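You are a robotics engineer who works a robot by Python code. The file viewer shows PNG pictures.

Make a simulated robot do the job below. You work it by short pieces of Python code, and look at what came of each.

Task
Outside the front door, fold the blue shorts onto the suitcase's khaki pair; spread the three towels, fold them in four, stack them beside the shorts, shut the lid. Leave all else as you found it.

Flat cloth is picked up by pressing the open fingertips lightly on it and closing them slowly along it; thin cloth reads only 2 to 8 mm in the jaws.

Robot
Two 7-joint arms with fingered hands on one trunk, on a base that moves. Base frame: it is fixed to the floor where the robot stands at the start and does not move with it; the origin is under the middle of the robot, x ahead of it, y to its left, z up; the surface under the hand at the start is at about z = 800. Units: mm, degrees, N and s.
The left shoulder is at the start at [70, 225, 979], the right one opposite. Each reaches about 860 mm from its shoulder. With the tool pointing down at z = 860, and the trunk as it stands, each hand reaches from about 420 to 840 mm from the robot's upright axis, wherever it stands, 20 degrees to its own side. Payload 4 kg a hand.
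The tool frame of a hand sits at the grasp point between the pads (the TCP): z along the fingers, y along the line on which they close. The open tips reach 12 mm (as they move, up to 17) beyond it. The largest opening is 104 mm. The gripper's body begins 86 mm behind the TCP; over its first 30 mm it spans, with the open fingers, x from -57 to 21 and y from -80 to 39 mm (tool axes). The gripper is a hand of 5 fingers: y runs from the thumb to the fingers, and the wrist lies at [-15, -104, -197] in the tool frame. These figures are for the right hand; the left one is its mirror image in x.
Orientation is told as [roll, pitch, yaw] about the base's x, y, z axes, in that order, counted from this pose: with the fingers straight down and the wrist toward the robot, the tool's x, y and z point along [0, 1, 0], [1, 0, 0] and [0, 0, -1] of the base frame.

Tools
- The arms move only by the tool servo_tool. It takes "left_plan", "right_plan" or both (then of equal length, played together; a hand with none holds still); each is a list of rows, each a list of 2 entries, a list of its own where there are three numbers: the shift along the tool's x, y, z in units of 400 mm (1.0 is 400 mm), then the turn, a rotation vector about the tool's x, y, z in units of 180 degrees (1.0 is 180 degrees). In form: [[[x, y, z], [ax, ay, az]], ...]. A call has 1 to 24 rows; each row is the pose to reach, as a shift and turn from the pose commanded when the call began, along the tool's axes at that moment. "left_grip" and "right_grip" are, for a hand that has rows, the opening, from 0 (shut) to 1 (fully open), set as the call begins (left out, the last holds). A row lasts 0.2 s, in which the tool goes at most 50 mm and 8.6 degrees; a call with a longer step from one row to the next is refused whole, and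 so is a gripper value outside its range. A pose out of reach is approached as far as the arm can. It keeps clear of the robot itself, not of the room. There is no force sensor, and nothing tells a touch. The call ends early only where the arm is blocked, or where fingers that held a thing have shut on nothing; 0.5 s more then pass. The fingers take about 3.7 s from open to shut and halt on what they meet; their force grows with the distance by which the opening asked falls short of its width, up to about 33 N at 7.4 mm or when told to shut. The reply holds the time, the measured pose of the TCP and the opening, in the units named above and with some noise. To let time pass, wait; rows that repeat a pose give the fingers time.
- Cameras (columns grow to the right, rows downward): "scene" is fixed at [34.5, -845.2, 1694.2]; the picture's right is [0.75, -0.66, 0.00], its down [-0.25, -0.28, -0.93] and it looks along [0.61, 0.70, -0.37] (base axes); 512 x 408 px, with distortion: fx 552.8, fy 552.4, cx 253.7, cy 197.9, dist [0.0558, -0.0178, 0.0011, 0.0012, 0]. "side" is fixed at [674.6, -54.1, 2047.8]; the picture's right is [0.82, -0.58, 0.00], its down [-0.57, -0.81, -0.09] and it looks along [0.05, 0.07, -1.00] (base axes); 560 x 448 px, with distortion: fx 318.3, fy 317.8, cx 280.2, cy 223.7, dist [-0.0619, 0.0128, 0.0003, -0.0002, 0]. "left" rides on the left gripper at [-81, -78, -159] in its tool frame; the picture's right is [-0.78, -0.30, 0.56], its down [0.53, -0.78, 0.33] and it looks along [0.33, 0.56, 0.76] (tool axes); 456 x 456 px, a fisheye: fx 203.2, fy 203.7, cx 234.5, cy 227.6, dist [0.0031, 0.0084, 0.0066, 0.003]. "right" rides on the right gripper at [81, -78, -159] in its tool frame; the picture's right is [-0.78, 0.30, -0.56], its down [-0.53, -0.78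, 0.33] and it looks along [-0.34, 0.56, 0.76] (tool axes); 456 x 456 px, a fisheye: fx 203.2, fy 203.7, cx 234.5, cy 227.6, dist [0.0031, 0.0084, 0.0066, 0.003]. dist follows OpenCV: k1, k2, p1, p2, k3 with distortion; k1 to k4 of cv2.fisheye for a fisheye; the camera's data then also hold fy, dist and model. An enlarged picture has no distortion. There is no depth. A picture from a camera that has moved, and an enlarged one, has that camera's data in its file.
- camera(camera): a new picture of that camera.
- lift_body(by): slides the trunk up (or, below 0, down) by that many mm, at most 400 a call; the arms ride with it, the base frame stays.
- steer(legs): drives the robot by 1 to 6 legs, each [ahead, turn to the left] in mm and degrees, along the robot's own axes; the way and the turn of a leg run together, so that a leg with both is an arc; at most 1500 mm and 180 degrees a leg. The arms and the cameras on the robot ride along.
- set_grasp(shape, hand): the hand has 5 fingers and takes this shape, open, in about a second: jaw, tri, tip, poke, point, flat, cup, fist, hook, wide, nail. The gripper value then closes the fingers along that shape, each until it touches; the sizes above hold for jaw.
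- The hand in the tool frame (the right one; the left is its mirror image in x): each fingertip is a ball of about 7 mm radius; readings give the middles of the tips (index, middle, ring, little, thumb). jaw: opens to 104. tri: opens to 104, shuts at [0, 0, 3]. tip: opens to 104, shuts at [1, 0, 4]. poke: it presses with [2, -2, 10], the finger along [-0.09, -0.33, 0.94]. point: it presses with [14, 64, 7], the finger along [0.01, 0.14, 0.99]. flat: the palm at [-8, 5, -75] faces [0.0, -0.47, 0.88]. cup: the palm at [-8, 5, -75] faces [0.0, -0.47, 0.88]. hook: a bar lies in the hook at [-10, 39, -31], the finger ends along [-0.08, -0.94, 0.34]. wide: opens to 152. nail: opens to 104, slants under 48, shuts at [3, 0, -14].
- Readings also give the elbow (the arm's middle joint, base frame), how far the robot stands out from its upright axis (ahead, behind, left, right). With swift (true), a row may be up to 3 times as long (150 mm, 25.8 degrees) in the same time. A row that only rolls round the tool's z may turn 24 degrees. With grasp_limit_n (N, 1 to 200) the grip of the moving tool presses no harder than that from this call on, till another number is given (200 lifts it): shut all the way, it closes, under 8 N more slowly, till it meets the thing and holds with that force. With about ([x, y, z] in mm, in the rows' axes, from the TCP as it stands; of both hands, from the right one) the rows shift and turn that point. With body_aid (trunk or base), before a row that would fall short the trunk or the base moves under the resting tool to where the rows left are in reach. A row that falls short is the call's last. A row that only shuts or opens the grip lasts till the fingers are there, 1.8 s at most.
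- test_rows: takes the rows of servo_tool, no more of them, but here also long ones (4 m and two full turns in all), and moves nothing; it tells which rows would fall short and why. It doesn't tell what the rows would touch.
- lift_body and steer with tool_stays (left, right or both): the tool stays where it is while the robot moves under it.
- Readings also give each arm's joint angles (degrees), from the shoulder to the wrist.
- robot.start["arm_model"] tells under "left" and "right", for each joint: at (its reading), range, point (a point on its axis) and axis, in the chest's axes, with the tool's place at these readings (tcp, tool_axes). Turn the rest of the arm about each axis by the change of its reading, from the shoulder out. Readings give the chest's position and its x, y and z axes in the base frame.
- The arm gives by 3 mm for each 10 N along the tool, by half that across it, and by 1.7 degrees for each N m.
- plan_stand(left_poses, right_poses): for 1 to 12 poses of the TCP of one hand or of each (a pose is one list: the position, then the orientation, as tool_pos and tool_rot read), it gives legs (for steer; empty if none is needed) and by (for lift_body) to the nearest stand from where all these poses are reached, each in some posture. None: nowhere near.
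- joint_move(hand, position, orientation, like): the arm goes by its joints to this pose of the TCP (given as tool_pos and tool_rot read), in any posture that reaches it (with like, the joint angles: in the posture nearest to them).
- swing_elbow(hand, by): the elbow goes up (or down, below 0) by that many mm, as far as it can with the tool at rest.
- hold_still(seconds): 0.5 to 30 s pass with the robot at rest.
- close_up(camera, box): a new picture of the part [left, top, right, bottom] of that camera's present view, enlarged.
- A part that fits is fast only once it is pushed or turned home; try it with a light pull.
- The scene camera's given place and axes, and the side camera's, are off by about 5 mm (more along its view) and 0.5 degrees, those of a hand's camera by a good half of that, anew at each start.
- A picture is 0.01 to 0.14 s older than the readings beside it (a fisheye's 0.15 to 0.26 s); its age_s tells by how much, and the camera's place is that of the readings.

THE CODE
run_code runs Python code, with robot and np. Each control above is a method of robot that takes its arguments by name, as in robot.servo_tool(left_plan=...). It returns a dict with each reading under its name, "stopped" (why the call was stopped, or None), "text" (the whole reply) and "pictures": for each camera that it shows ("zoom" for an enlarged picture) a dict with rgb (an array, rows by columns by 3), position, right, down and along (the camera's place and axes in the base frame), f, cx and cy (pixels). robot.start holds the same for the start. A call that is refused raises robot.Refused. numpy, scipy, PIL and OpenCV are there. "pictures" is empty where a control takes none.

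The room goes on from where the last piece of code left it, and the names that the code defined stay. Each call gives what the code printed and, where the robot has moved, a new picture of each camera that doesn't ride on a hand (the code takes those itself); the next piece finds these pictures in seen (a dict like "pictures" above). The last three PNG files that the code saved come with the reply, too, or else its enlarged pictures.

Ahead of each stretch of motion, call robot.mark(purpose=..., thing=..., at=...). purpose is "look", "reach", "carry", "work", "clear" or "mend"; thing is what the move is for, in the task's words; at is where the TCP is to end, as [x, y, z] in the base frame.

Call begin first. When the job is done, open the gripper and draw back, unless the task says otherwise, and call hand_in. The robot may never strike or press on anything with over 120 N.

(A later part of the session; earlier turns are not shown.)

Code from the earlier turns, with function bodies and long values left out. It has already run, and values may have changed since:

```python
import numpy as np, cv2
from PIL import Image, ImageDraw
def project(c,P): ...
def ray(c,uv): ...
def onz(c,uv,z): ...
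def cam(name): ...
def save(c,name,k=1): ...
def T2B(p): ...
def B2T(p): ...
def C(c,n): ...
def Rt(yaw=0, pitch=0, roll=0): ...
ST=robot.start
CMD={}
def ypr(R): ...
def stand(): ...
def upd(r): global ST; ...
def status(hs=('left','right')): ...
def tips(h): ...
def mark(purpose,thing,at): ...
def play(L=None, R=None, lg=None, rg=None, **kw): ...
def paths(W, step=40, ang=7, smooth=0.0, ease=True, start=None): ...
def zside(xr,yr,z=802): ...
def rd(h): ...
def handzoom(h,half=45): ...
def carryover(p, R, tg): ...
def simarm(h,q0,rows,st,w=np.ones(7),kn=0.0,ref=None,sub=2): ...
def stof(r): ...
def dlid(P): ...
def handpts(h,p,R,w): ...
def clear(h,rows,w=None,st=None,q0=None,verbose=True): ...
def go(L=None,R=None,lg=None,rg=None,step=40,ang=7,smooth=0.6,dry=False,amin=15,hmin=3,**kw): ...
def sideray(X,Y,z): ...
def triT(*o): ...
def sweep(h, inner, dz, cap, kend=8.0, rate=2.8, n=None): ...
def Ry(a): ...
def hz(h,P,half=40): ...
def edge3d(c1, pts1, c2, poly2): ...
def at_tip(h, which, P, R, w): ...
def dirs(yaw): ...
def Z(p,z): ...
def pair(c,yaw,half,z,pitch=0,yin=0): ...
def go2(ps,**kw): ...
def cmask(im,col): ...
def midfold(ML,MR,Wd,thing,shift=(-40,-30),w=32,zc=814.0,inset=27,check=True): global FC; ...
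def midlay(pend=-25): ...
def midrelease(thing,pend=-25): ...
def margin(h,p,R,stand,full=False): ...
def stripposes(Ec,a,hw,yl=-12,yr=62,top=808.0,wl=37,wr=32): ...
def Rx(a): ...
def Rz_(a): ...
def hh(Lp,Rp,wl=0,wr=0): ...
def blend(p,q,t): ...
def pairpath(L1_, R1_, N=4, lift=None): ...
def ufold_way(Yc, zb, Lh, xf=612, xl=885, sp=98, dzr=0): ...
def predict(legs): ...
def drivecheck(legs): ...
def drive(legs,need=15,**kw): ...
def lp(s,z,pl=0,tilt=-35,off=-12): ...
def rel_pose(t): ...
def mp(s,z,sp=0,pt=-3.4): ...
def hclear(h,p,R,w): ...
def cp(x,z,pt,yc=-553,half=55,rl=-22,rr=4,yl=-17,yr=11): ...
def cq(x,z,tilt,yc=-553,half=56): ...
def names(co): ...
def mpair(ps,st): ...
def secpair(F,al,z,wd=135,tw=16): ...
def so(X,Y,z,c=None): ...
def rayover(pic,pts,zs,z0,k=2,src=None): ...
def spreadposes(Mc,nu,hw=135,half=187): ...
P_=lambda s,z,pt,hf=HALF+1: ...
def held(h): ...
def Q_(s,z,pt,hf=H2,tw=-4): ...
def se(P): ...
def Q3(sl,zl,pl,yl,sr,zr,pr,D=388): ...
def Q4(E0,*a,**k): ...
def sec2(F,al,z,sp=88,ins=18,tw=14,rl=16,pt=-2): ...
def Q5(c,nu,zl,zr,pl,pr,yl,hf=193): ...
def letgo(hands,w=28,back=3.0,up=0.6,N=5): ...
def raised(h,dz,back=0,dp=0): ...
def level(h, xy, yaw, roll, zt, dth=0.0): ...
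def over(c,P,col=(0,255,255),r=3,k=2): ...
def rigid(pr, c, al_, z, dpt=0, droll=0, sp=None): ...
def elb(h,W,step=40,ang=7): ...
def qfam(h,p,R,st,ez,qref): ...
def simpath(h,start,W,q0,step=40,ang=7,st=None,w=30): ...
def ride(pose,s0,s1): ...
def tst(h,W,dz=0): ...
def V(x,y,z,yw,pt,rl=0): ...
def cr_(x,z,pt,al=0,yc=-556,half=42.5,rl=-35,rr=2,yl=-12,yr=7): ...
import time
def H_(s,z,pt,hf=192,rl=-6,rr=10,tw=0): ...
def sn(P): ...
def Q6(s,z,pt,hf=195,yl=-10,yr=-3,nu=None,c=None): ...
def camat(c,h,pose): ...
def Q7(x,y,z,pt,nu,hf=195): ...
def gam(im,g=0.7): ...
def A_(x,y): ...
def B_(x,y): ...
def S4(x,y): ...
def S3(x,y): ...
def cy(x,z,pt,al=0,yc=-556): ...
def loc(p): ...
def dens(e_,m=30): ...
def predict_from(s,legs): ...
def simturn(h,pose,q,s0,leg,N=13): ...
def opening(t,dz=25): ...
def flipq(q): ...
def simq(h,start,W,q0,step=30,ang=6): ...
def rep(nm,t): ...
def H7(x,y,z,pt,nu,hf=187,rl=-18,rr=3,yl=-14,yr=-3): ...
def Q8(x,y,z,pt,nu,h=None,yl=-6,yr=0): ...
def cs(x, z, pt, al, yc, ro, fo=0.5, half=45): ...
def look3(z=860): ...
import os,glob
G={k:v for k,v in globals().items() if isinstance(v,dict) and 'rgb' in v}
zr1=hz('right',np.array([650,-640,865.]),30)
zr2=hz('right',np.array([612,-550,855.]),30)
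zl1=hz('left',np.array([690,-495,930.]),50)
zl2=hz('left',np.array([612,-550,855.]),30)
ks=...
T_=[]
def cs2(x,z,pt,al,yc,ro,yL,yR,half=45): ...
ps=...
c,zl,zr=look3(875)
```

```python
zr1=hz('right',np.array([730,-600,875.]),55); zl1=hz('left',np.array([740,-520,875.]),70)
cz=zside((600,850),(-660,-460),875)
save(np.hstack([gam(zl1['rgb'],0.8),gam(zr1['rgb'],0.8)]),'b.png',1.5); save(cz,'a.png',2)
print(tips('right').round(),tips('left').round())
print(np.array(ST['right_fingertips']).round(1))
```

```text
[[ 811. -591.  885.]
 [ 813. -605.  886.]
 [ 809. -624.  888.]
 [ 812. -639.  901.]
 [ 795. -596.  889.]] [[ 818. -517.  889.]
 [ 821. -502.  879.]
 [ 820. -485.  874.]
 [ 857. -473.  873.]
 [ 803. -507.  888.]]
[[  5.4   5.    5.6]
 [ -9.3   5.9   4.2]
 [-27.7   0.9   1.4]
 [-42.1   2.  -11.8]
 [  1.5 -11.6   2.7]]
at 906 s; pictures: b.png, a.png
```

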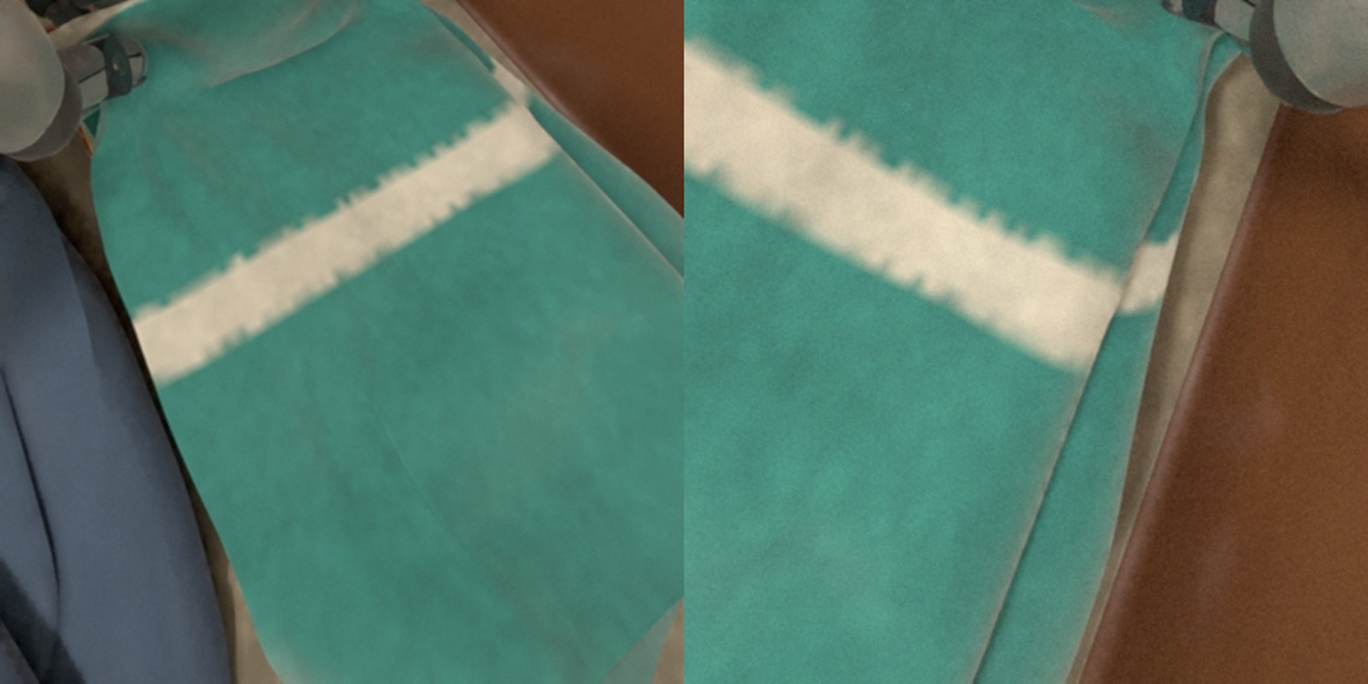

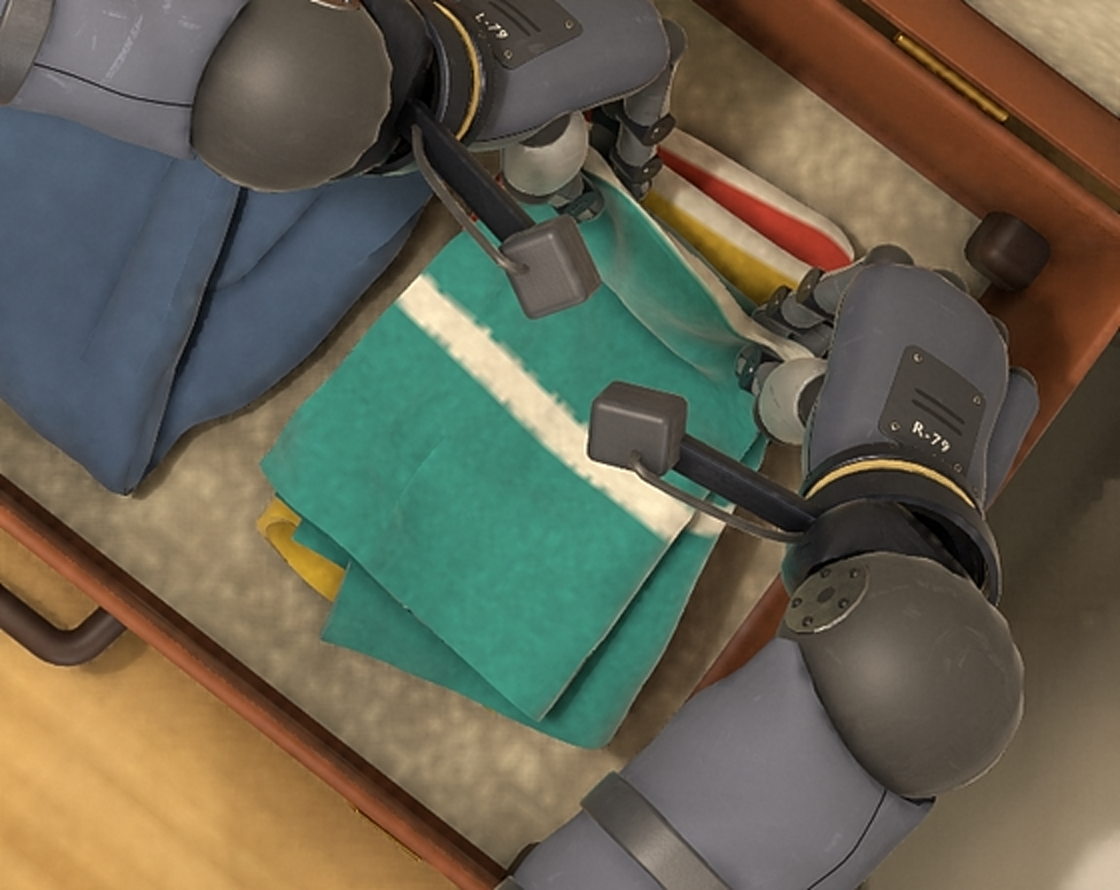

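```python
k=1.5
print('stripe R near',triT((zl1,(556/k,152/k)),(zr1,((1087-684)/k,373/k)),(cz,(671/2,541/2))))
print('stripe R far',triT((zl1,(524/k,104/k)),(zr1,((1127-684)/k,280/k))))
print('stripe L near',triT((zl1,(157/k,384/k)),(cz,(396/2,301/2))))
print('TR',triT((zl,(370/k,272/k)),(zr,((1222-684)/k,508/k)),(cz,(541/2,721/2))))
print('peek',triT((zl,(239/k,437/k)),(zr,((941-684)/k,502/k)),(cz,(321/2,641/2))))
for nm,uv,zs_ in [('TL',(260,465),(855,865,875)),('outer low',(295,530),(855,860)),('lowR',(600,748),(845,855,865))]:
    print(nm,[B2T(onz(cz,(uv[0]/2,uv[1]/2),z_)).round().tolist() for z_ in zs_])
```

```text
stripe R near (array([ 717.3, -611.8,  877.5]), array([1.2, 3. , 3. ]))
stripe R far (array([ 732.4, -610.1,  881.2]), array([1., 1.]))
stripe L near (array([ 727.1, -474.8,  879.2]), array([1.4, 1.4]))
TR (array([ 633.3, -608.6,  884.2]), array([2.3, 3.6, 4.7]))
peek (array([ 606.1, -537. ,  847. ]), array([2.7, 2.2, 2.3]))
TL [[644.0, -478.0, 855.0], [644.0, -476.0, 865.0], [644.0, -474.0, 875.0]]
outer low [[633.0, -503.0, 855.0], [633.0, -502.0, 860.0]]
lowR [[641.0, -650.0, 845.0], [641.0, -647.0, 855.0], [641.0, -643.0, 865.0]]
at 906 s; pictures: none, as the robot has not moved
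```

```python
p0,R0_=CMD['right']; y0,pt0,rl0=ypr(R0_); print(p0,y0,pt0,rl0)
rows=[]
for i in range(1,10):
    f=i/9
    rows.append((p0+[11*f,-3*f,5*np.sin(np.pi*f*0.75)],Rt(y0,pt0-12*f,rl0)))
print([hclear('right',*r_,50) for r_ in (rows[-1],(rows[-1][0]+[22,0,-8],rows[-1][1]))], hh(CMD['left'],rows[-1],0,50))
mark('work','green towel',rows[-1][0]+[20,0,-9])
play(R=rows,rg=50)
print(tips('right').round(1), ST['right_gripper_width'])
c,zl,zr=look3(878)
```

```text
[ 807.29621915 -596.75348529  890.        ] 3.0 4.0 2.0
[{'front': 158, 'back': 40, 'cright': 29, 'wallR': 79, 'lid': 50}, {'front': 172, 'back': 18, 'cright': 29, 'wallR': 79, 'lid': 27}] 30
[[ 849.8 -591.1  894. ]
 [ 850.6 -608.1  893.9]
 [ 851.5 -625.6  897. ]
 [ 854.4 -641.2  908.4]
 [ 786.1 -601.4  886.1]] 50.2
at 908 s; pictures: scene, side, a.png, b.png
```

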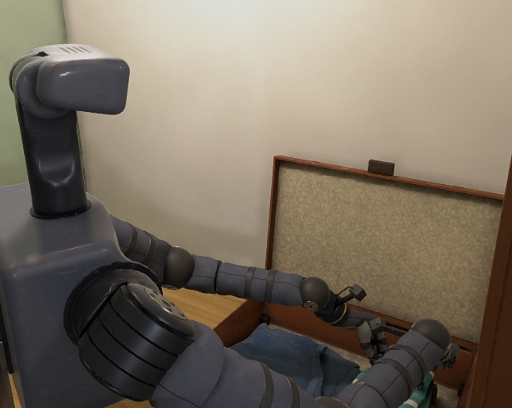

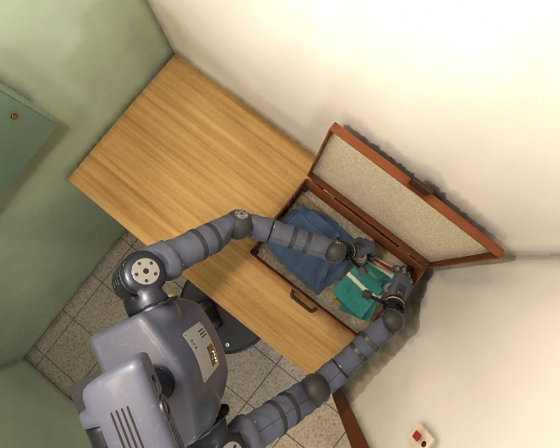

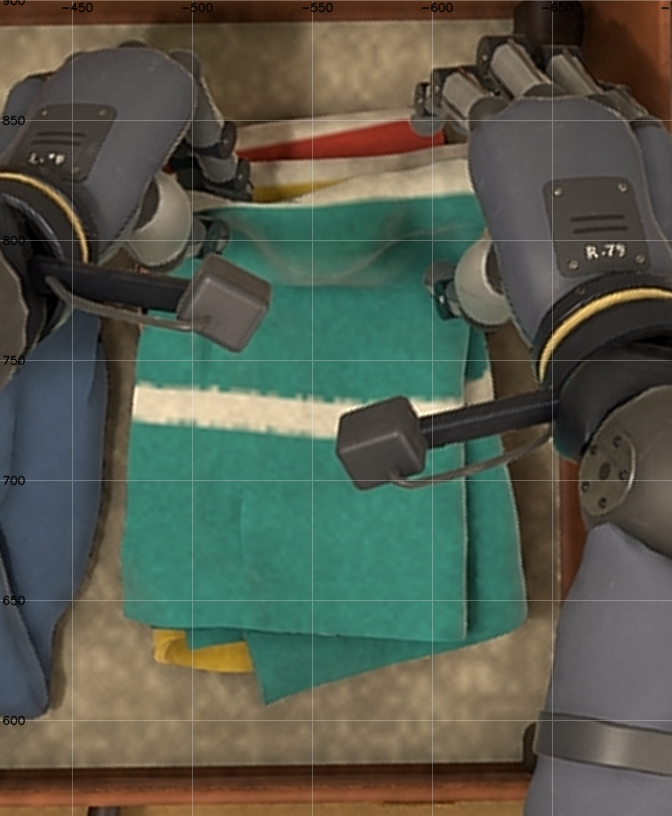

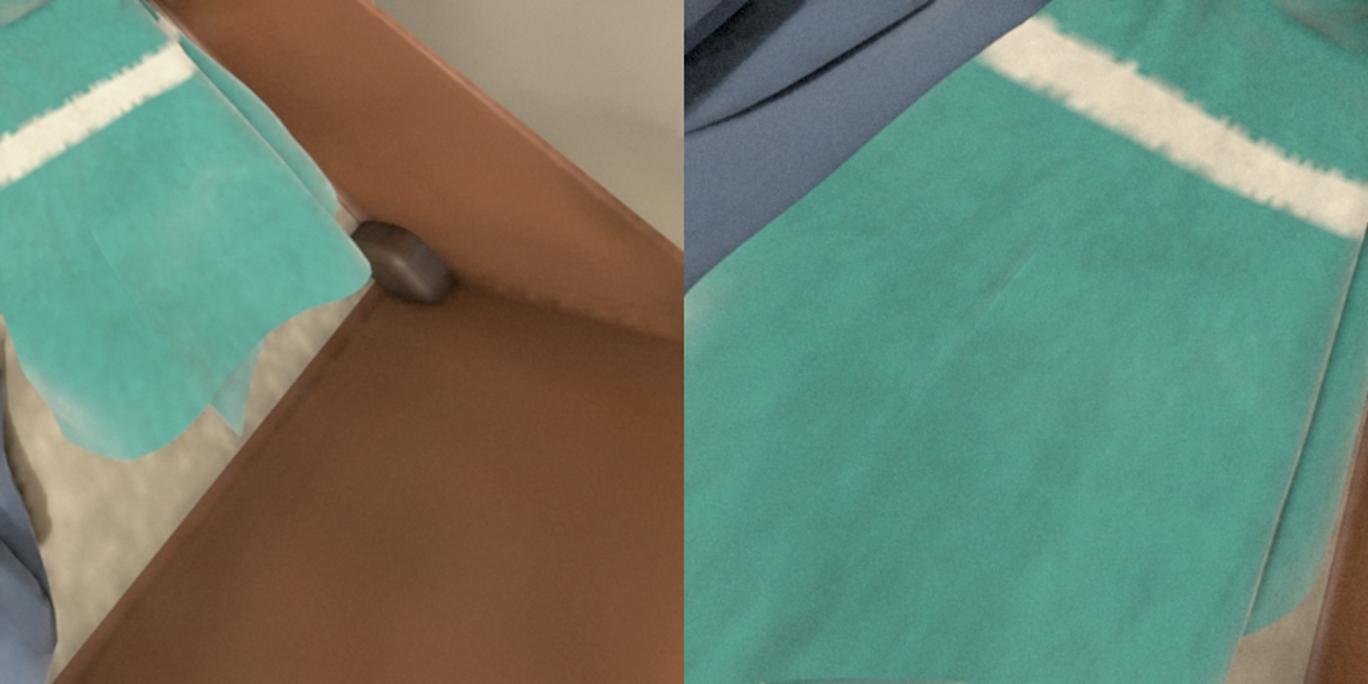

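```python
p0,R0_=CMD['right']
rows=[(p0+[0,0,-4],R0_),(p0+[0,0,-8],R0_),(p0+[1,0,-10],R0_)]+[(p0+[1+4*i,-0.4*i,-10],R0_) for i in range(1,5)]
play(R=rows)
print(tips('right').round(1), ST['right_gripper_width']); status(('right',))
c,zl,zr=look3(878)
```

```text
[[ 866.4 -593.1  884.7]
 [ 867.2 -610.1  884.6]
 [ 868.1 -627.6  887.7]
 [ 871.  -643.2  899. ]
 [ 802.7 -603.3  876.8]] 50.5
t 909.9 stand [222.7, -183.2, -25.7, 1298.1]
  right [835.0, -601.4, 884.2] [3.0, -8.0, 2.2] err [-0.3, -0.1, 0.7] w 50.5 elbow [404.0, -561.0, 1095.0] q [49, 8, -30, 45, 44, -45, -21]
at 910 s; pictures: scene, side, a.png, b.png
```

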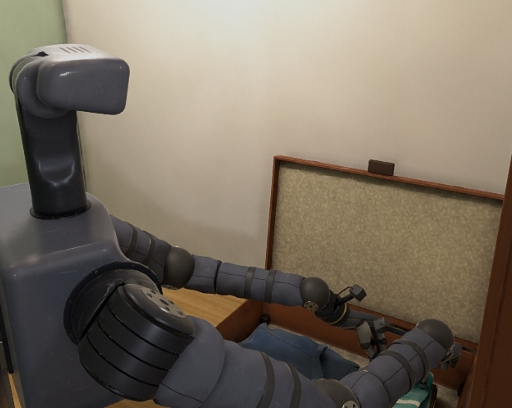

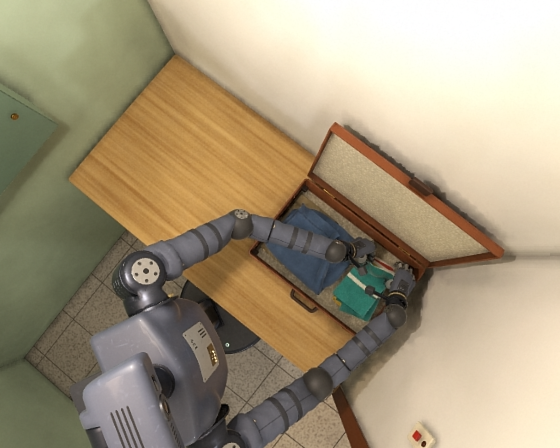

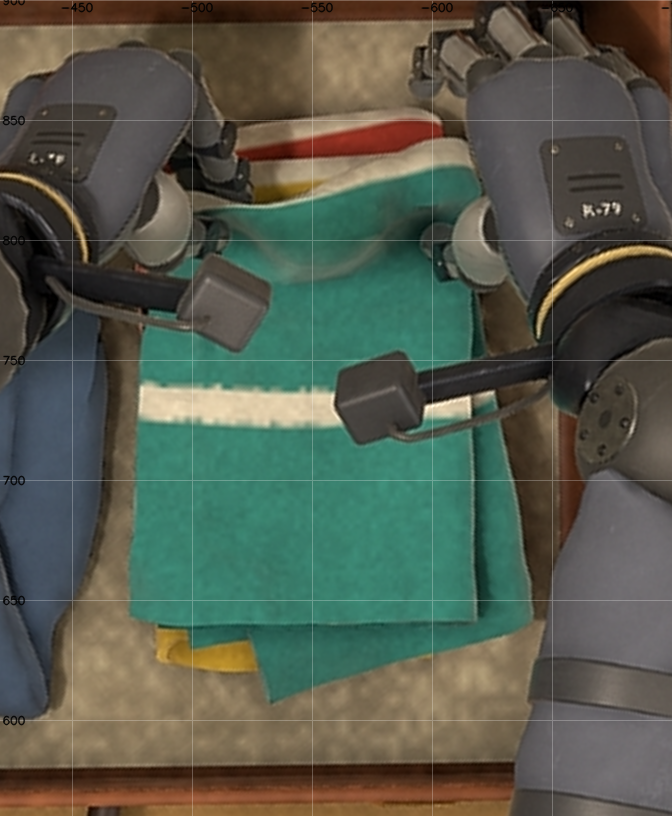

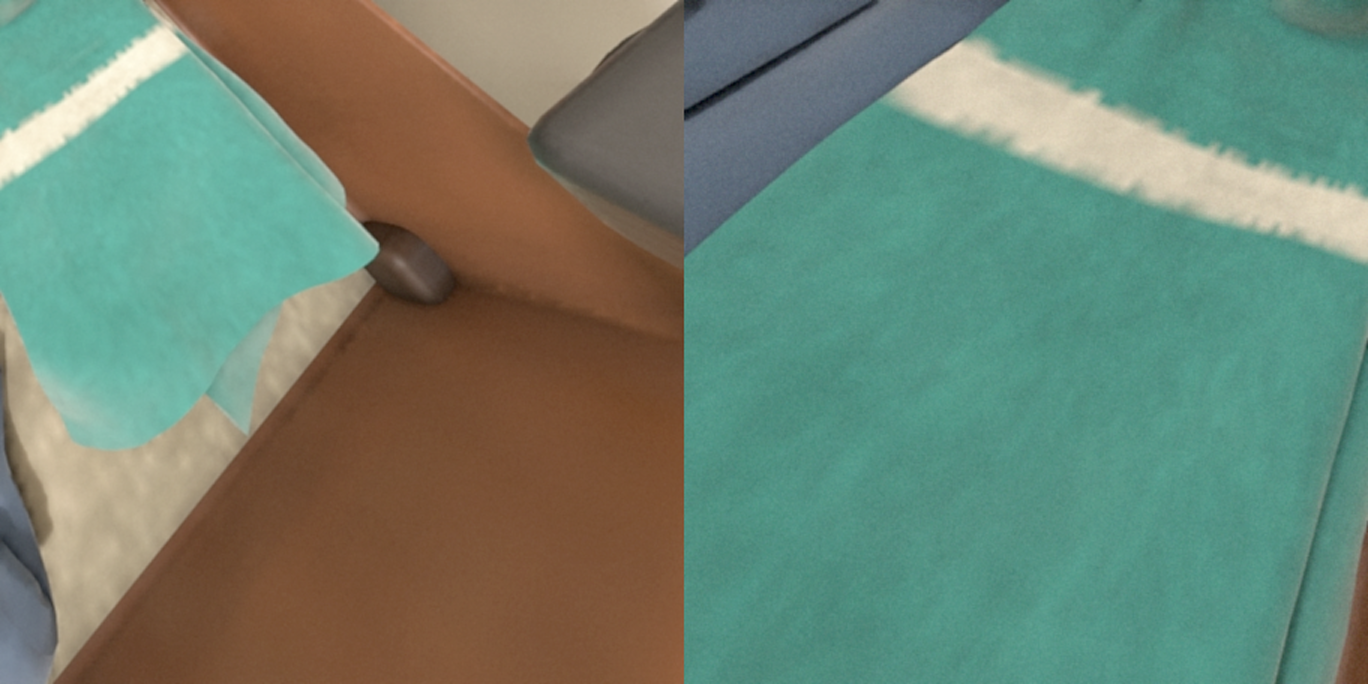

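```python
st=stand()
for yw in (-60,-75,-90):
    for pt in (-10,-20,-30):
        for rl in (0,10,-10):
            P=V(613,-538,853,yw,pt,rl)
            m=margin('left',*P,st,True); hc=hclear('left',*P,30)
            print(yw,pt,rl,m[0],m[1]['q'] if m[1] else None,m[1]['E'] if m[1] else None,'front',hc['front'],'hh',[hh(P,V(x_,-600,887,yr_,-8,rr_),30,50) for x_,yr_,rr_ in ((705,3,2),(730,3,2),(715,15,10),(715,-15,10))])
for x_,yr_,rr_ in ((705,3,2),(730,3,2),(715,15,10),(715,-15,10)):
    P=V(x_,-600,887,yr_,-8,rr_); print(margin('right',*P,st,True),hclear('right',*P,50))
```

```text
-60 -10 0 15.2 [50.0, 5.0, -89.0, 81.0, 11.0, -52.0, 62.0] [618.0, -113.0, 1088.0] front 1 hh [22, 25, 49, 31]
-60 -10 10 11.0 [48.0, 1.0, -88.0, 79.0, 3.0, -61.0, 58.0] [598.0, -130.0, 1076.0] front -4 hh [18, 26, 50, 29]
-60 -10 -10 18.7 [53.0, 9.0, -91.0, 80.0, 18.0, -40.0, 64.0] [633.0, -98.0, 1099.0] front 8 hh [30, 30, 47, 32]
-60 -20 0 13.9 [29.0, 4.0, -67.0, 84.0, -9.0, -45.0, 45.0] [535.0, -77.0, 1012.0] front -11 hh [37, 43, 55, 39]
-60 -20 10 13.7 [45.0, 4.0, -91.0, 82.0, -12.0, -58.0, 68.0] [594.0, -111.0, 1064.0] front -13 hh [35, 44, 57, 39]
-60 -20 -10 11.1 [22.0, 3.0, -55.0, 83.0, 6.0, -37.0, 27.0] [507.0, -68.0, 997.0] front -3 hh [35, 47, 53, 37]
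-60 -30 0 5.6 [9.0, -4.0, -45.0, 83.0, -18.0, -28.0, 24.0] [428.0, -74.0, 977.0] front -24 hh [44, 61, 62, 46]
-60 -30 10 11.7 [23.0, 2.0, -69.0, 82.0, -36.0, -45.0, 59.0] [506.0, -75.0, 998.0] front -21 hh [45, 57, 63, 49]
-60 -30 -10 1.0 [6.0, -8.0, -33.0, 82.0, 17.0, -26.0, -13.0] [403.0, -85.0, 977.0] front -11 hh [43, 59, 61, 44]
-75 -10 0 18.0 [54.0, 8.0, -91.0, 79.0, 24.0, -39.0, 43.0] [633.0, -103.0, 1102.0] front 8 hh [23, 23, 40, 18]
-75 -10 10 15.4 [50.0, 5.0, -89.0, 81.0, 12.0, -48.0, 45.0] [618.0, -111.0, 1088.0] front -2 hh [19, 24, 40, 19]
-75 -10 -10 19.7 [53.0, 10.0, -88.0, 76.0, 41.0, -31.0, 32.0] [636.0, -93.0, 1102.0] front 19 hh [30, 28, 38, 21]
-75 -20 0 13.0 [26.0, 5.0, -57.0, 82.0, 16.0, -36.0, 10.0] [527.0, -69.0, 1006.0] front -1 hh [34, 39, 49, 27]
-75 -20 10 13.2 [25.0, 4.0, -62.0, 84.0, -3.0, -40.0, 21.0] [521.0, -74.0, 1004.0] front -12 hh [34, 42, 51, 29]
-75 -20 -10 14.1 [32.0, 8.0, -62.0, 78.0, 37.0, -31.0, 5.0] [561.0, -63.0, 1024.0] front 12 hh [35, 37, 47, 26]
-75 -30 0 2.5 [9.0, -6.0, -34.0, 82.0, 29.0, -29.0, -31.0] [424.0, -82.0, 978.0] front -7 hh [43, 49, 58, 36]
-75 -30 10 3.6 [7.0, -6.0, -39.0, 83.0, 3.0, -25.0, -12.0] [415.0, -79.0, 976.0] front -21 hh [45, 54, 60, 40]
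-75 -30 -10 4.2 [26.0, 9.0, -58.0, 78.0, 44.0, -19.0, -10.0] [537.0, -47.0, 1007.0] front 8 hh [42, 45, 55, 34]
-90 -10 0 18.7 [54.0, 9.0, -88.0, 75.0, 49.0, -31.0, 9.0] [637.0, -100.0, 1105.0] front 15 hh [14, 21, 30, 9]
-90 -10 10 18.1 [53.0, 8.0, -91.0, 79.0, 27.0, -36.0, 25.0] [634.0, -102.0, 1102.0] front 5 hh [16, 22, 33, 13]
-90 -10 -10 18.2 [57.0, 8.0, -90.0, 68.0, 78.0, -28.0, -10.0] [644.0, -107.0, 1119.0] front 21 hh [16, 22, 27, 10]
-90 -20 0 17.2 [36.0, 9.0, -65.0, 77.0, 48.0, -30.0, -14.0] [578.0, -68.0, 1037.0] front 14 hh [22, 31, 38, 16]
-90 -20 10 13.2 [29.0, 6.0, -60.0, 81.0, 25.0, -33.0, -8.0] [543.0, -66.0, 1014.0] front 0 hh [25, 37, 42, 21]
-90 -20 -10 21.6 [54.0, 12.0, -90.0, 70.0, 90.0, -16.0, -24.0] [642.0, -84.0, 1105.0] front 21 hh [21, 26, 35, 14]
-90 -30 0 8.6 [30.0, 10.0, -60.0, 76.0, 62.0, -21.0, -35.0] [555.0, -51.0, 1018.0] front 12 hh [31, 39, 47, 25]
-90 -30 10 3.1 [10.0, -6.0, -32.0, 80.0, 41.0, -33.0, -55.0] [430.0, -85.0, 979.0] front -3 hh [36, 46, 53, 31]
-90 -30 -10 15.9 [40.0, 12.0, -71.0, 69.0, 102.0, -20.0, -56.0] [597.0, -60.0, 1050.0] front 21 hh [28, 33, 42, 21]
(20.4, {'q': [22.0, 11.0, -9.0, 85.0, 32.0, -64.0, -22.0], 'psi': 15, 'ok': [-10.0, 70.0], 'E': [288.0, -530.0, 1004.0], 'd': 499, 'cm': 101, 'rm': 61}) {'front': 73, 'back': 148, 'cright': 28, 'wallR': 79, 'lid': 160}
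(20.4, {'q': [27.0, 13.0, -15.0, 79.0, 34.0, -60.0, -19.0], 'psi': 20, 'ok': [-10.0, 70.0], 'E': [304.0, -549.0, 1018.0], 'd': 518, 'cm': 109, 'rm': 61}) {'front': 89, 'back': 123, 'cright': 28, 'wallR': 79, 'lid': 136}
(3.0, {'q': [32.0, -5.0, 18.0, 71.0, 29.0, -81.0, -53.0], 'psi': -15, 'ok': None, 'E': [368.0, -480.0, 1028.0], 'd': 545, 'cm': 50, 'rm': 9}) {'front': 84, 'back': 128, 'cright': 30, 'wallR': 45, 'lid': 141}
(25.4, {'q': [23.0, 17.0, -18.0, 86.0, 27.0, -57.0, 8.0], 'psi': 25, 'ok': [-5.0, 70.0], 'E': [275.0, -557.0, 1012.0], 'd': 496, 'cm': 125, 'rm': 76}) {'front': 74, 'back': 138, 'cright': 15, 'wallR': 71, 'lid': 151}
at 910 s; pictures: none, as the robot has not moved
```

```python
pl,Rl=CMD['left']; pr_,Rr=CMD['right']
mark('clear','green towel',pl+[11,0,6])
play(L=[(pl+[2.2*i,0,1.2*i],Rl) for i in range(1,6)],R=[(pr_+[-0.6*i,0,4.5*i],Rr) for i in range(1,6)],lg=28)
Lw=[raised('left',55,6,-4),V(735,-470,975,-45,-12,-22),V(625,-505,960,-85,-18,-10)]
Rw=[raised('right',12,10,0),V(765,-600,922,3,-8,2),V(705,-600,912,3,-8,2)]
o=paths({'left':Lw,'right':Rw},30,7,0.6); print([hh(a,b,30,50) for a,b in zip(o['left'],o['right'])])
go(L=Lw,R=Rw,step=30,dry=True)
```

```text
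[31, 40, 48, 56, 65, 71, 73, 74, 63, 49, 35, 22, 9, 3]
left arm clearance (123, 'cleft', 0) hand (18, 'back', 0) joint margin 34 j 2 end elbow [685.0, -38.0, 1166.0]
right arm clearance (60, 'wallR', 3) hand (30, 'cright', 0) joint margin 33 j 2 end elbow [270.0, -605.0, 1040.0]
ok 14 rows
at 911 s; pictures: scene, side
```

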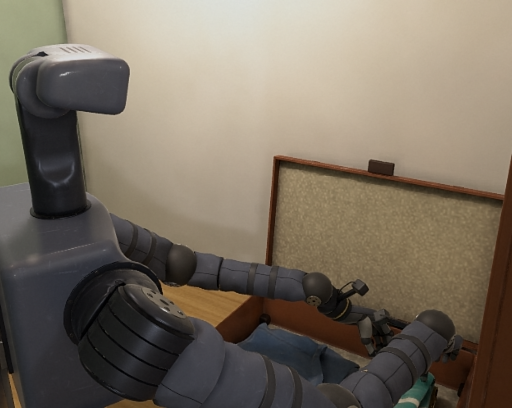

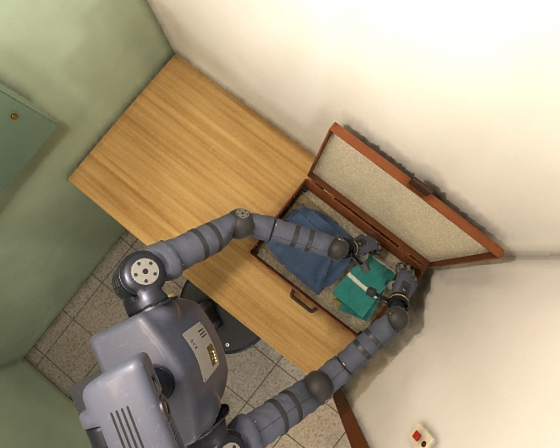

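```python
Lw=[raised('left',55,6,-4),V(740,-450,968,-45,-12,-22),V(635,-450,945,-85,-18,-10)]
o=paths({'left':Lw,'right':Rw},30,7,0.6); print([hh(a,b,30,50) for a,b in zip(o['left'],o['right'])], hh(Lw[-1],Rw[-1],104,50))
mark('reach','green towel',Lw[-1][0])
go(L=Lw,R=Rw,step=30)
upd(robot.set_grasp(shape='tip',hand='left'))
print(np.array(ST['left_fingertips']).round(1), ST['left_gripper_width']); status()
c,zl,zr=look3(878)
```

```text
[31, 41, 50, 60, 71, 84, 90, 94, 86, 78, 70, 63, 58, 56] 43
left arm clearance (123, 'cleft', 0) hand (18, 'back', 0) joint margin 34 j 2 end elbow [688.0, 13.0, 1171.0]
right arm clearance (60, 'wallR', 3) hand (30, 'cright', 0) joint margin 33 j 2 end elbow [270.0, -605.0, 1040.0]
[[  0.9  54.8   2.7]
 [  8.7  -4.4 -42.9]
 [ 25.3  -6.9 -50.9]
 [ 36.   -8.4 -55.9]
 [ -0.1 -58.4   2.4]] 94.9
t 915.4 stand [222.7, -183.2, -25.7, 1298.6]
  left [634.7, -449.7, 945.0] [-85.0, -18.3, -10.1] err [-0.3, 0.3, 0.0] w 94.9 elbow [689.0, 13.0, 1175.0] q [65, 31, -95, 99, 60, -20, 19]
  right [704.9, -600.1, 911.9] [3.0, -8.0, 2.2] err [-0.1, -0.1, -0.1] w 49.9 elbow [270.0, -605.0, 1040.0] q [28, 26, -26, 88, 41, -58, -6]
at 916 s; pictures: scene, side, a.png, b.png
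```

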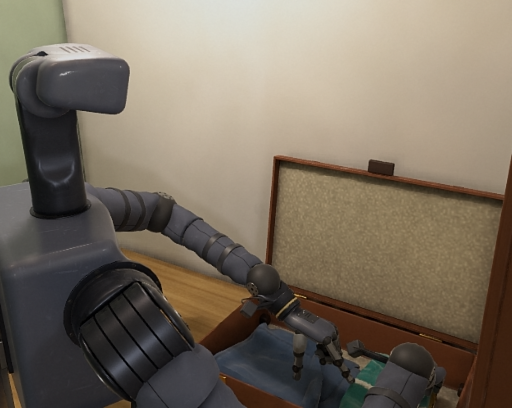

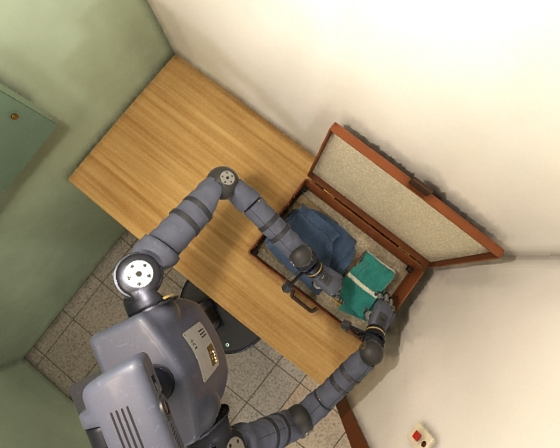

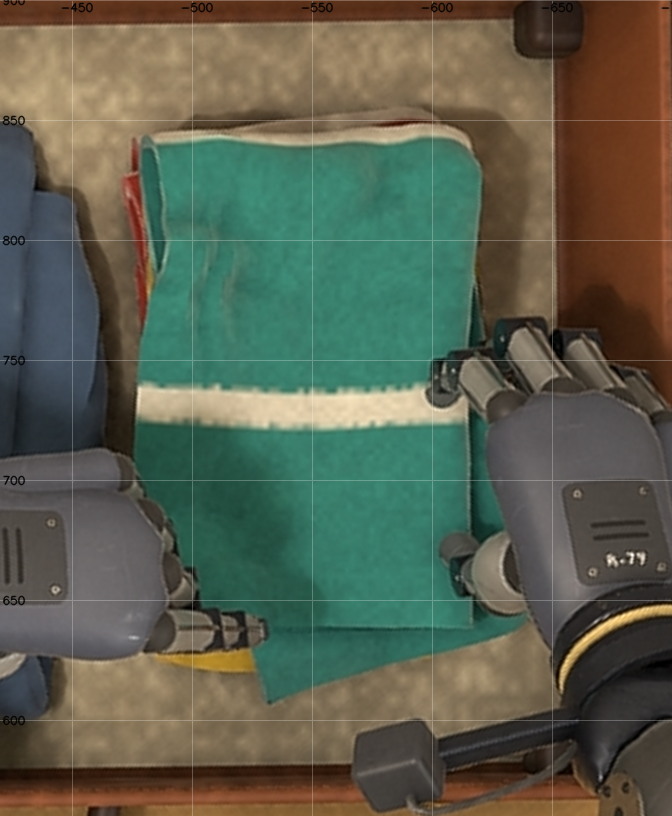

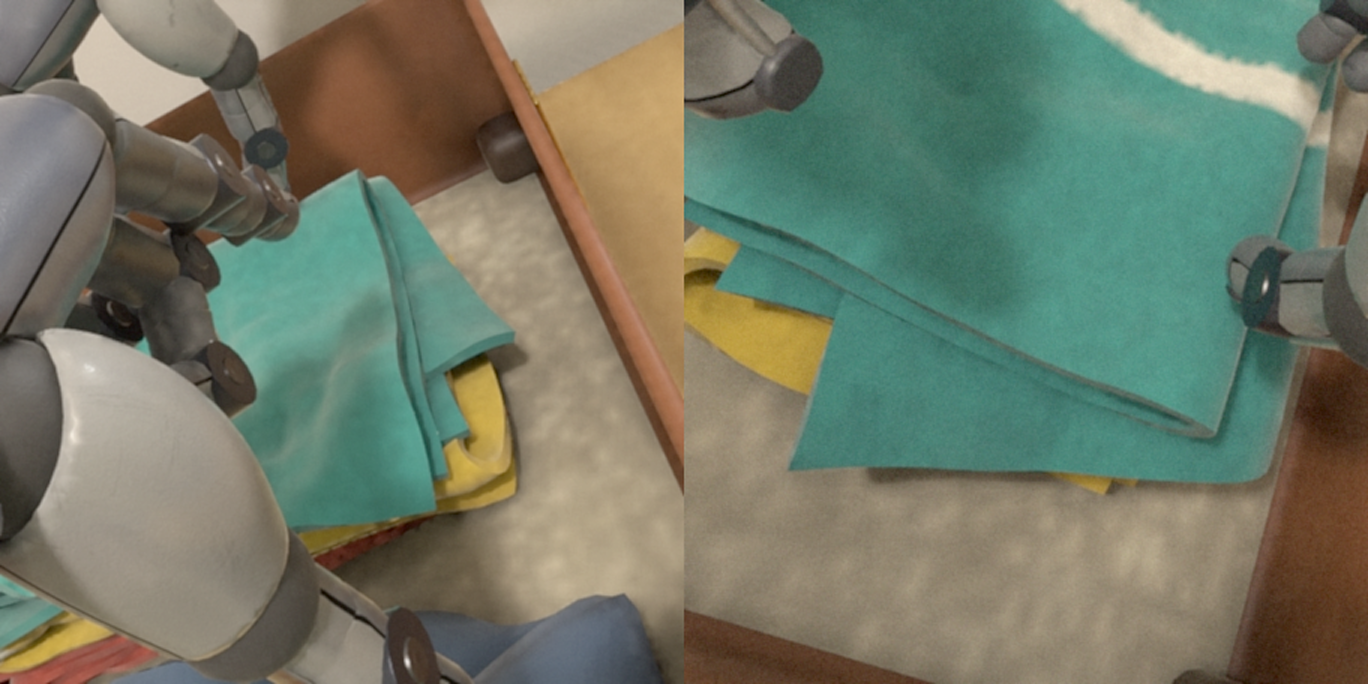

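```python
zl1=hz('left',np.array([625,-510,855.]),34); zr1=hz('right',np.array([625,-510,855.]),38)
cz=zside((585,680),(-570,-460),855)
save(np.hstack([gam(zl1['rgb'],0.8),gam(zr1['rgb'],0.8)]),'b.png',2); save(cz,'a.png',2)
sc=C(cam('scene'),'scene'); print(project(sc,T2B(np.array([625,-510,855.]))))
```

```text
[346.87330235 426.13694872]
at 916 s; pictures: b.png, a.png
```

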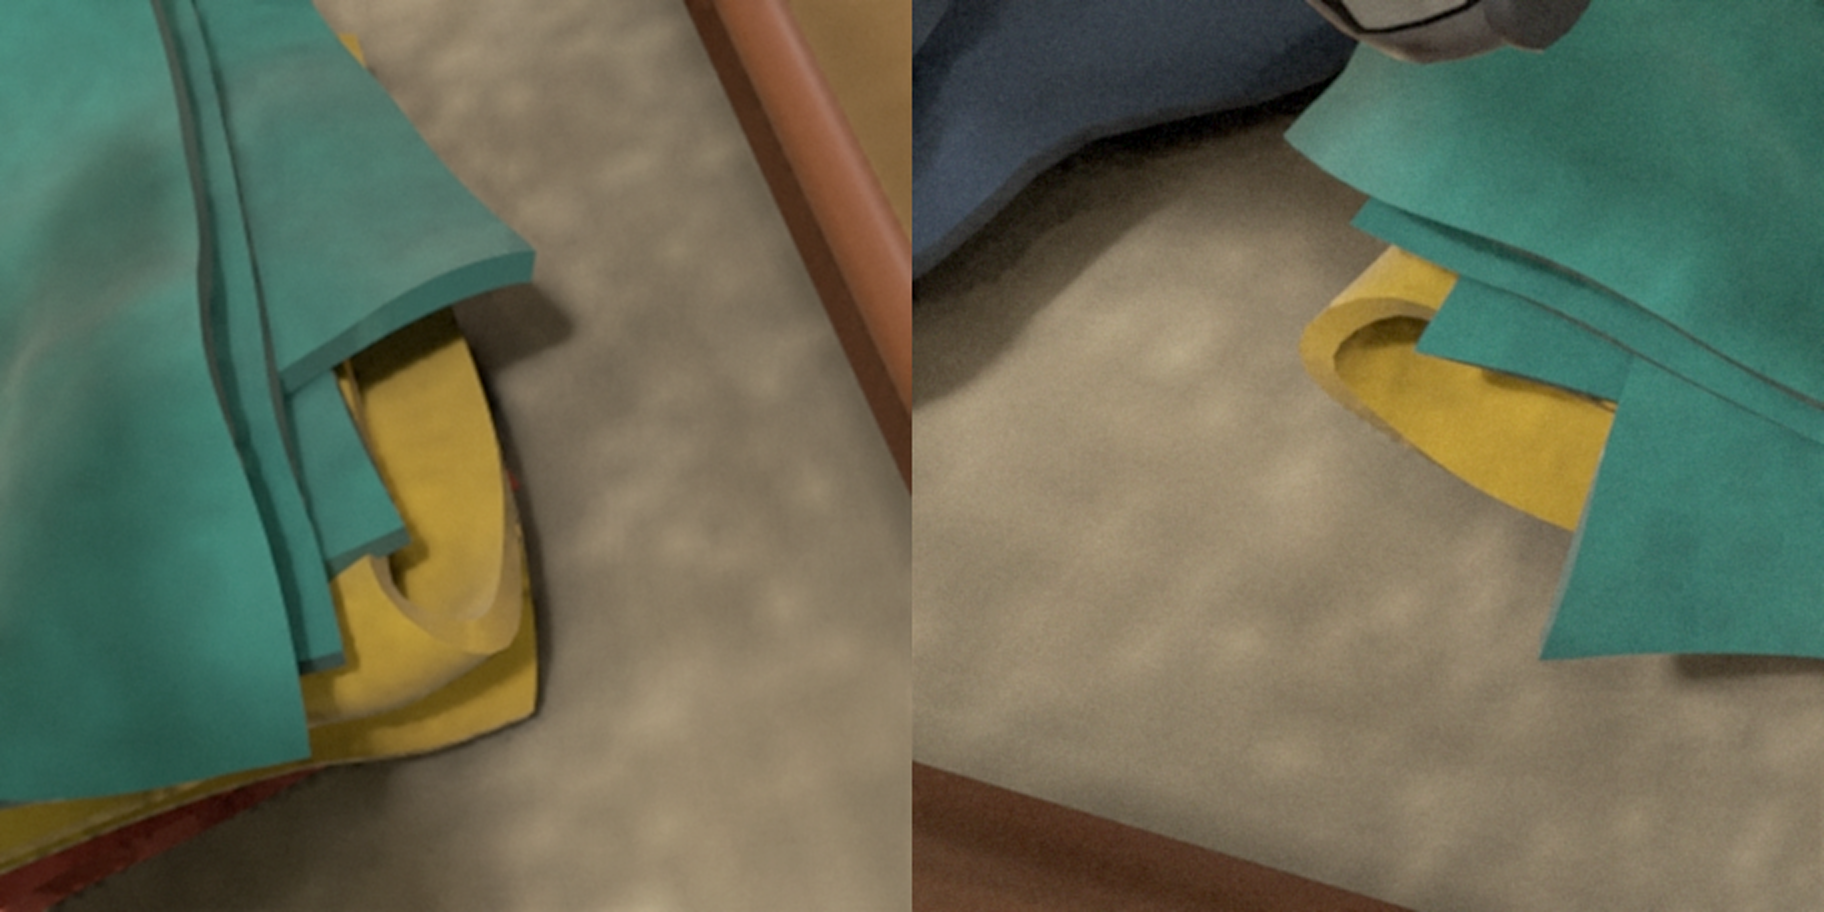

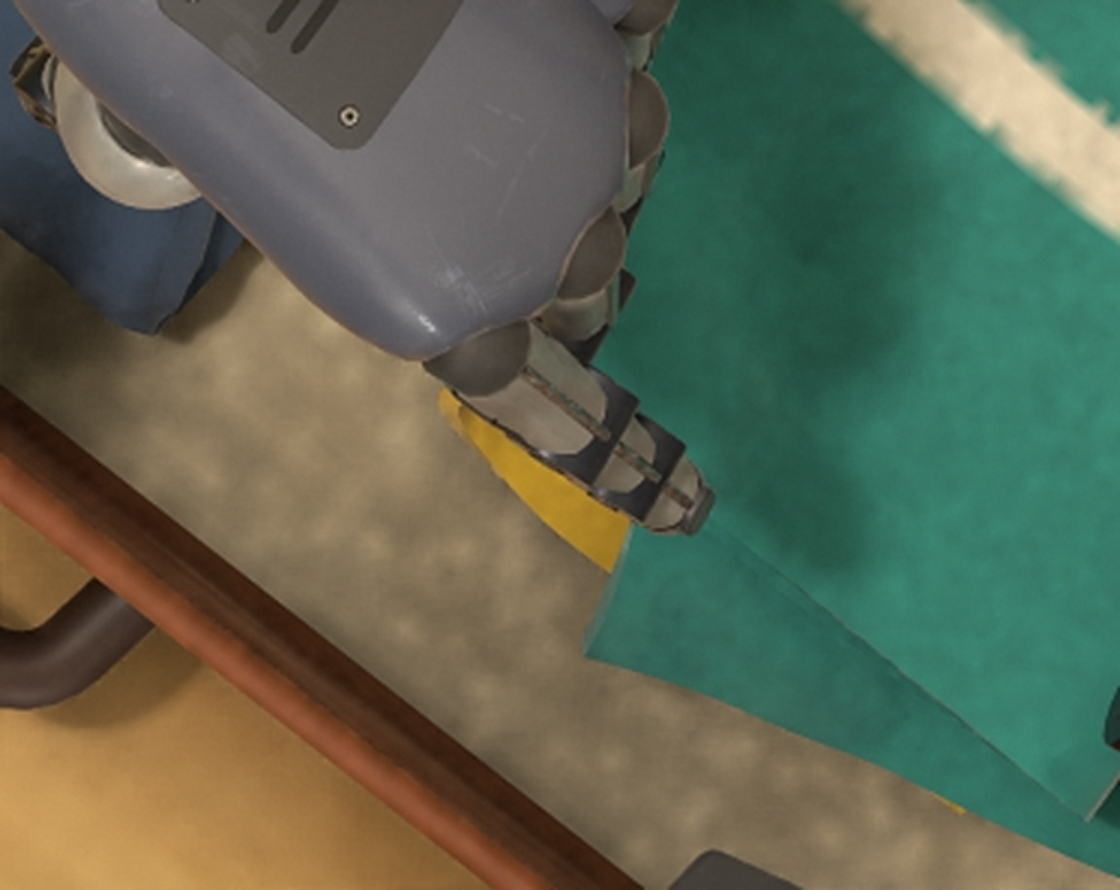

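```python
def t3(a,b,cc=None):
    o=[(zl1,(a[0]/2,a[1]/2)),(zr1,((b[0]-912)/2,b[1]/2))]
    if cc: o.append((cz,(cc[0]/2,cc[1]/2)))
    return triT(*o)
print('tip',t3((533,254),(1541,659),(585,656)))
print('outer-low',t3((403,527),(1417,350)))
print('top-inner',t3((341,652),(1351,222)))
print('top-outer',t3((309,752),(1284,133)))
print('yellow loop',t3((505,650),(1300,350),(440,398)))
# side edge of the loose corner: intersect left rays with the vertical plane seen from above
A_=B2T(onz(cz,(585/2,656/2),850)); B_=B2T(onz(cz,(632/2,522/2),868)); print(A_,B_)
n_=np.cross(B_-A_,[0,0,1]); n_/=np.linalg.norm(n_)
def onpl(c,uv,P,n):
    o=B2T(c['position']); d=B2T(c['position']+ray(c,uv))-o; return o+d*((P-o)@n)/(d@n)
for uv in [(533,254),(533,280),(480,258),(420,287),(350,335),(283,370),(290,397)]:
    print(uv,onpl(zl1,(uv[0]/2,uv[1]/2),A_,n_).round(1))
print('yellow end',B2T(onz(cz,(612/2,572/2),845)).round())
```

```text
tip (array([ 606.3, -537.4,  849.5]), array([3.4, 3.1, 2.1]))
outer-low (array([ 629.2, -501.9,  854. ]), array([2.8, 2.8]))
top-inner (array([ 638.2, -486.3,  858. ]), array([2.8, 2.8]))
top-outer (array([ 643. , -474.1,  861. ]), array([2.6, 2.6]))
yellow loop (array([ 625.2, -490.9,  843.3]), array([2.3, 2.4, 2.1]))
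[ 606.08337287 -539.38909003  850.        ] [ 629.85887707 -527.29003054  868.        ]
(533, 254) [ 609.6 -537.6  847.4]
(533, 280) [ 611.2 -536.8  843.9]
(480, 258) [ 614.9 -534.9  853.4]
(420, 287) [ 622.2 -531.2  856.9]
(350, 335) [ 631.4 -526.5  859.1]
(283, 370) [ 639.3 -522.5  862.5]
(290, 397) [ 640.5 -521.9  858.3]
yellow end [ 621. -535.  845.]
at 916 s; pictures: none, as the robot has not moved
```

```python
RL=Rt(-76,-23,-9); yax=RL[:,1]; print(yax.round(2))
th0=np.array([612,-521,846.]); P0=th0-RL@np.array([0,-26,3.]); print(P0.round(1), (P0+RL@[1,23,3]).round(1), hclear('left',P0,RL,34))
Lw=[(P0+[4,30,62],Rt(-80,-21,-10)),(P0+[0,0,30],RL)]
Rw=[V(703,-596,900,3,-8,2),V(702,-592,887.5,3,-8,2)]
o=paths({'left':Lw,'right':Rw},9,7,0.6); print([hh(a,b,60,50) for a,b in zip(o['left'],o['right'])])
mark('reach','green towel',P0)
go(L=Lw,R=Rw,lg=34,step=9,hmin=-25)
print(np.array(ST['left_fingertips']).round(1), ST['left_gripper_width'], tips('left').round(1), tips('right').round(1)); status()
zl1=hz('left',np.array([620,-540,860.]),45); zr1=hz('right',np.array([620,-540,860.]),50)
save(np.hstack([gam(zl1['rgb'],0.8),gam(zr1['rgb'],0.8)]),'b.png',1.8)
```

```text
[ 0.22 -0.89  0.39]
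[ 618.  -543.   858.9] [ 623.9 -564.6  865. ] {'front': 16, 'back': 220, 'cright': 96, 'wallR': 165, 'lid': 233}
[49, 46, 40, 33, 28, 22, 18, 14, 13, 14, 16, 13, 11, 11]
left arm clearance (69, 'front', 13) hand (20, 'front', 13) joint margin 37 j 2 end elbow [623.0, -59.0, 1076.0]
right arm clearance (62, 'wallR', 0) hand (32, 'cright', 1) joint margin 48 j 2 end elbow [265.0, -596.0, 1032.0]
[[  0.   23.8   4.5]
 [  9.   -4.4 -46.7]
 [ 24.8  -6.4 -55.9]
 [ 36.5  -8.4 -61.7]
 [ -0.2 -26.1   2.7]] 32.5 [[ 622.4 -565.9  894.6]
 [ 628.1 -517.8  928.6]
 [ 643.6 -509.4  933.8]
 [ 654.9 -503.1  936.6]
 [ 611.3 -520.7  876.6]] [[ 733.4 -583.4  887.9]
 [ 734.2 -600.4  887.8]
 [ 735.1 -617.9  890.9]
 [ 738.  -633.5  902.2]
 [ 669.8 -593.6  880. ]]
t 919.0 stand [222.7, -183.0, -25.7, 1298.6]
  left [617.4, -542.8, 889.3] [-76.1, -23.3, -9.2] err [-0.6, 0.2, 0.4] w 32.5 elbow [622.0, -58.0, 1075.0] q [46, 14, -79, 83, 29, -24, 31]
  right [702.0, -591.7, 887.4] [3.0, -8.0, 2.2] err [-0.0, 0.3, -0.1] w 49.9 elbow [265.0, -596.0, 1032.0] q [26, 25, -27, 87, 40, -55, -7]
at 919 s; pictures: scene, side, b.png
```

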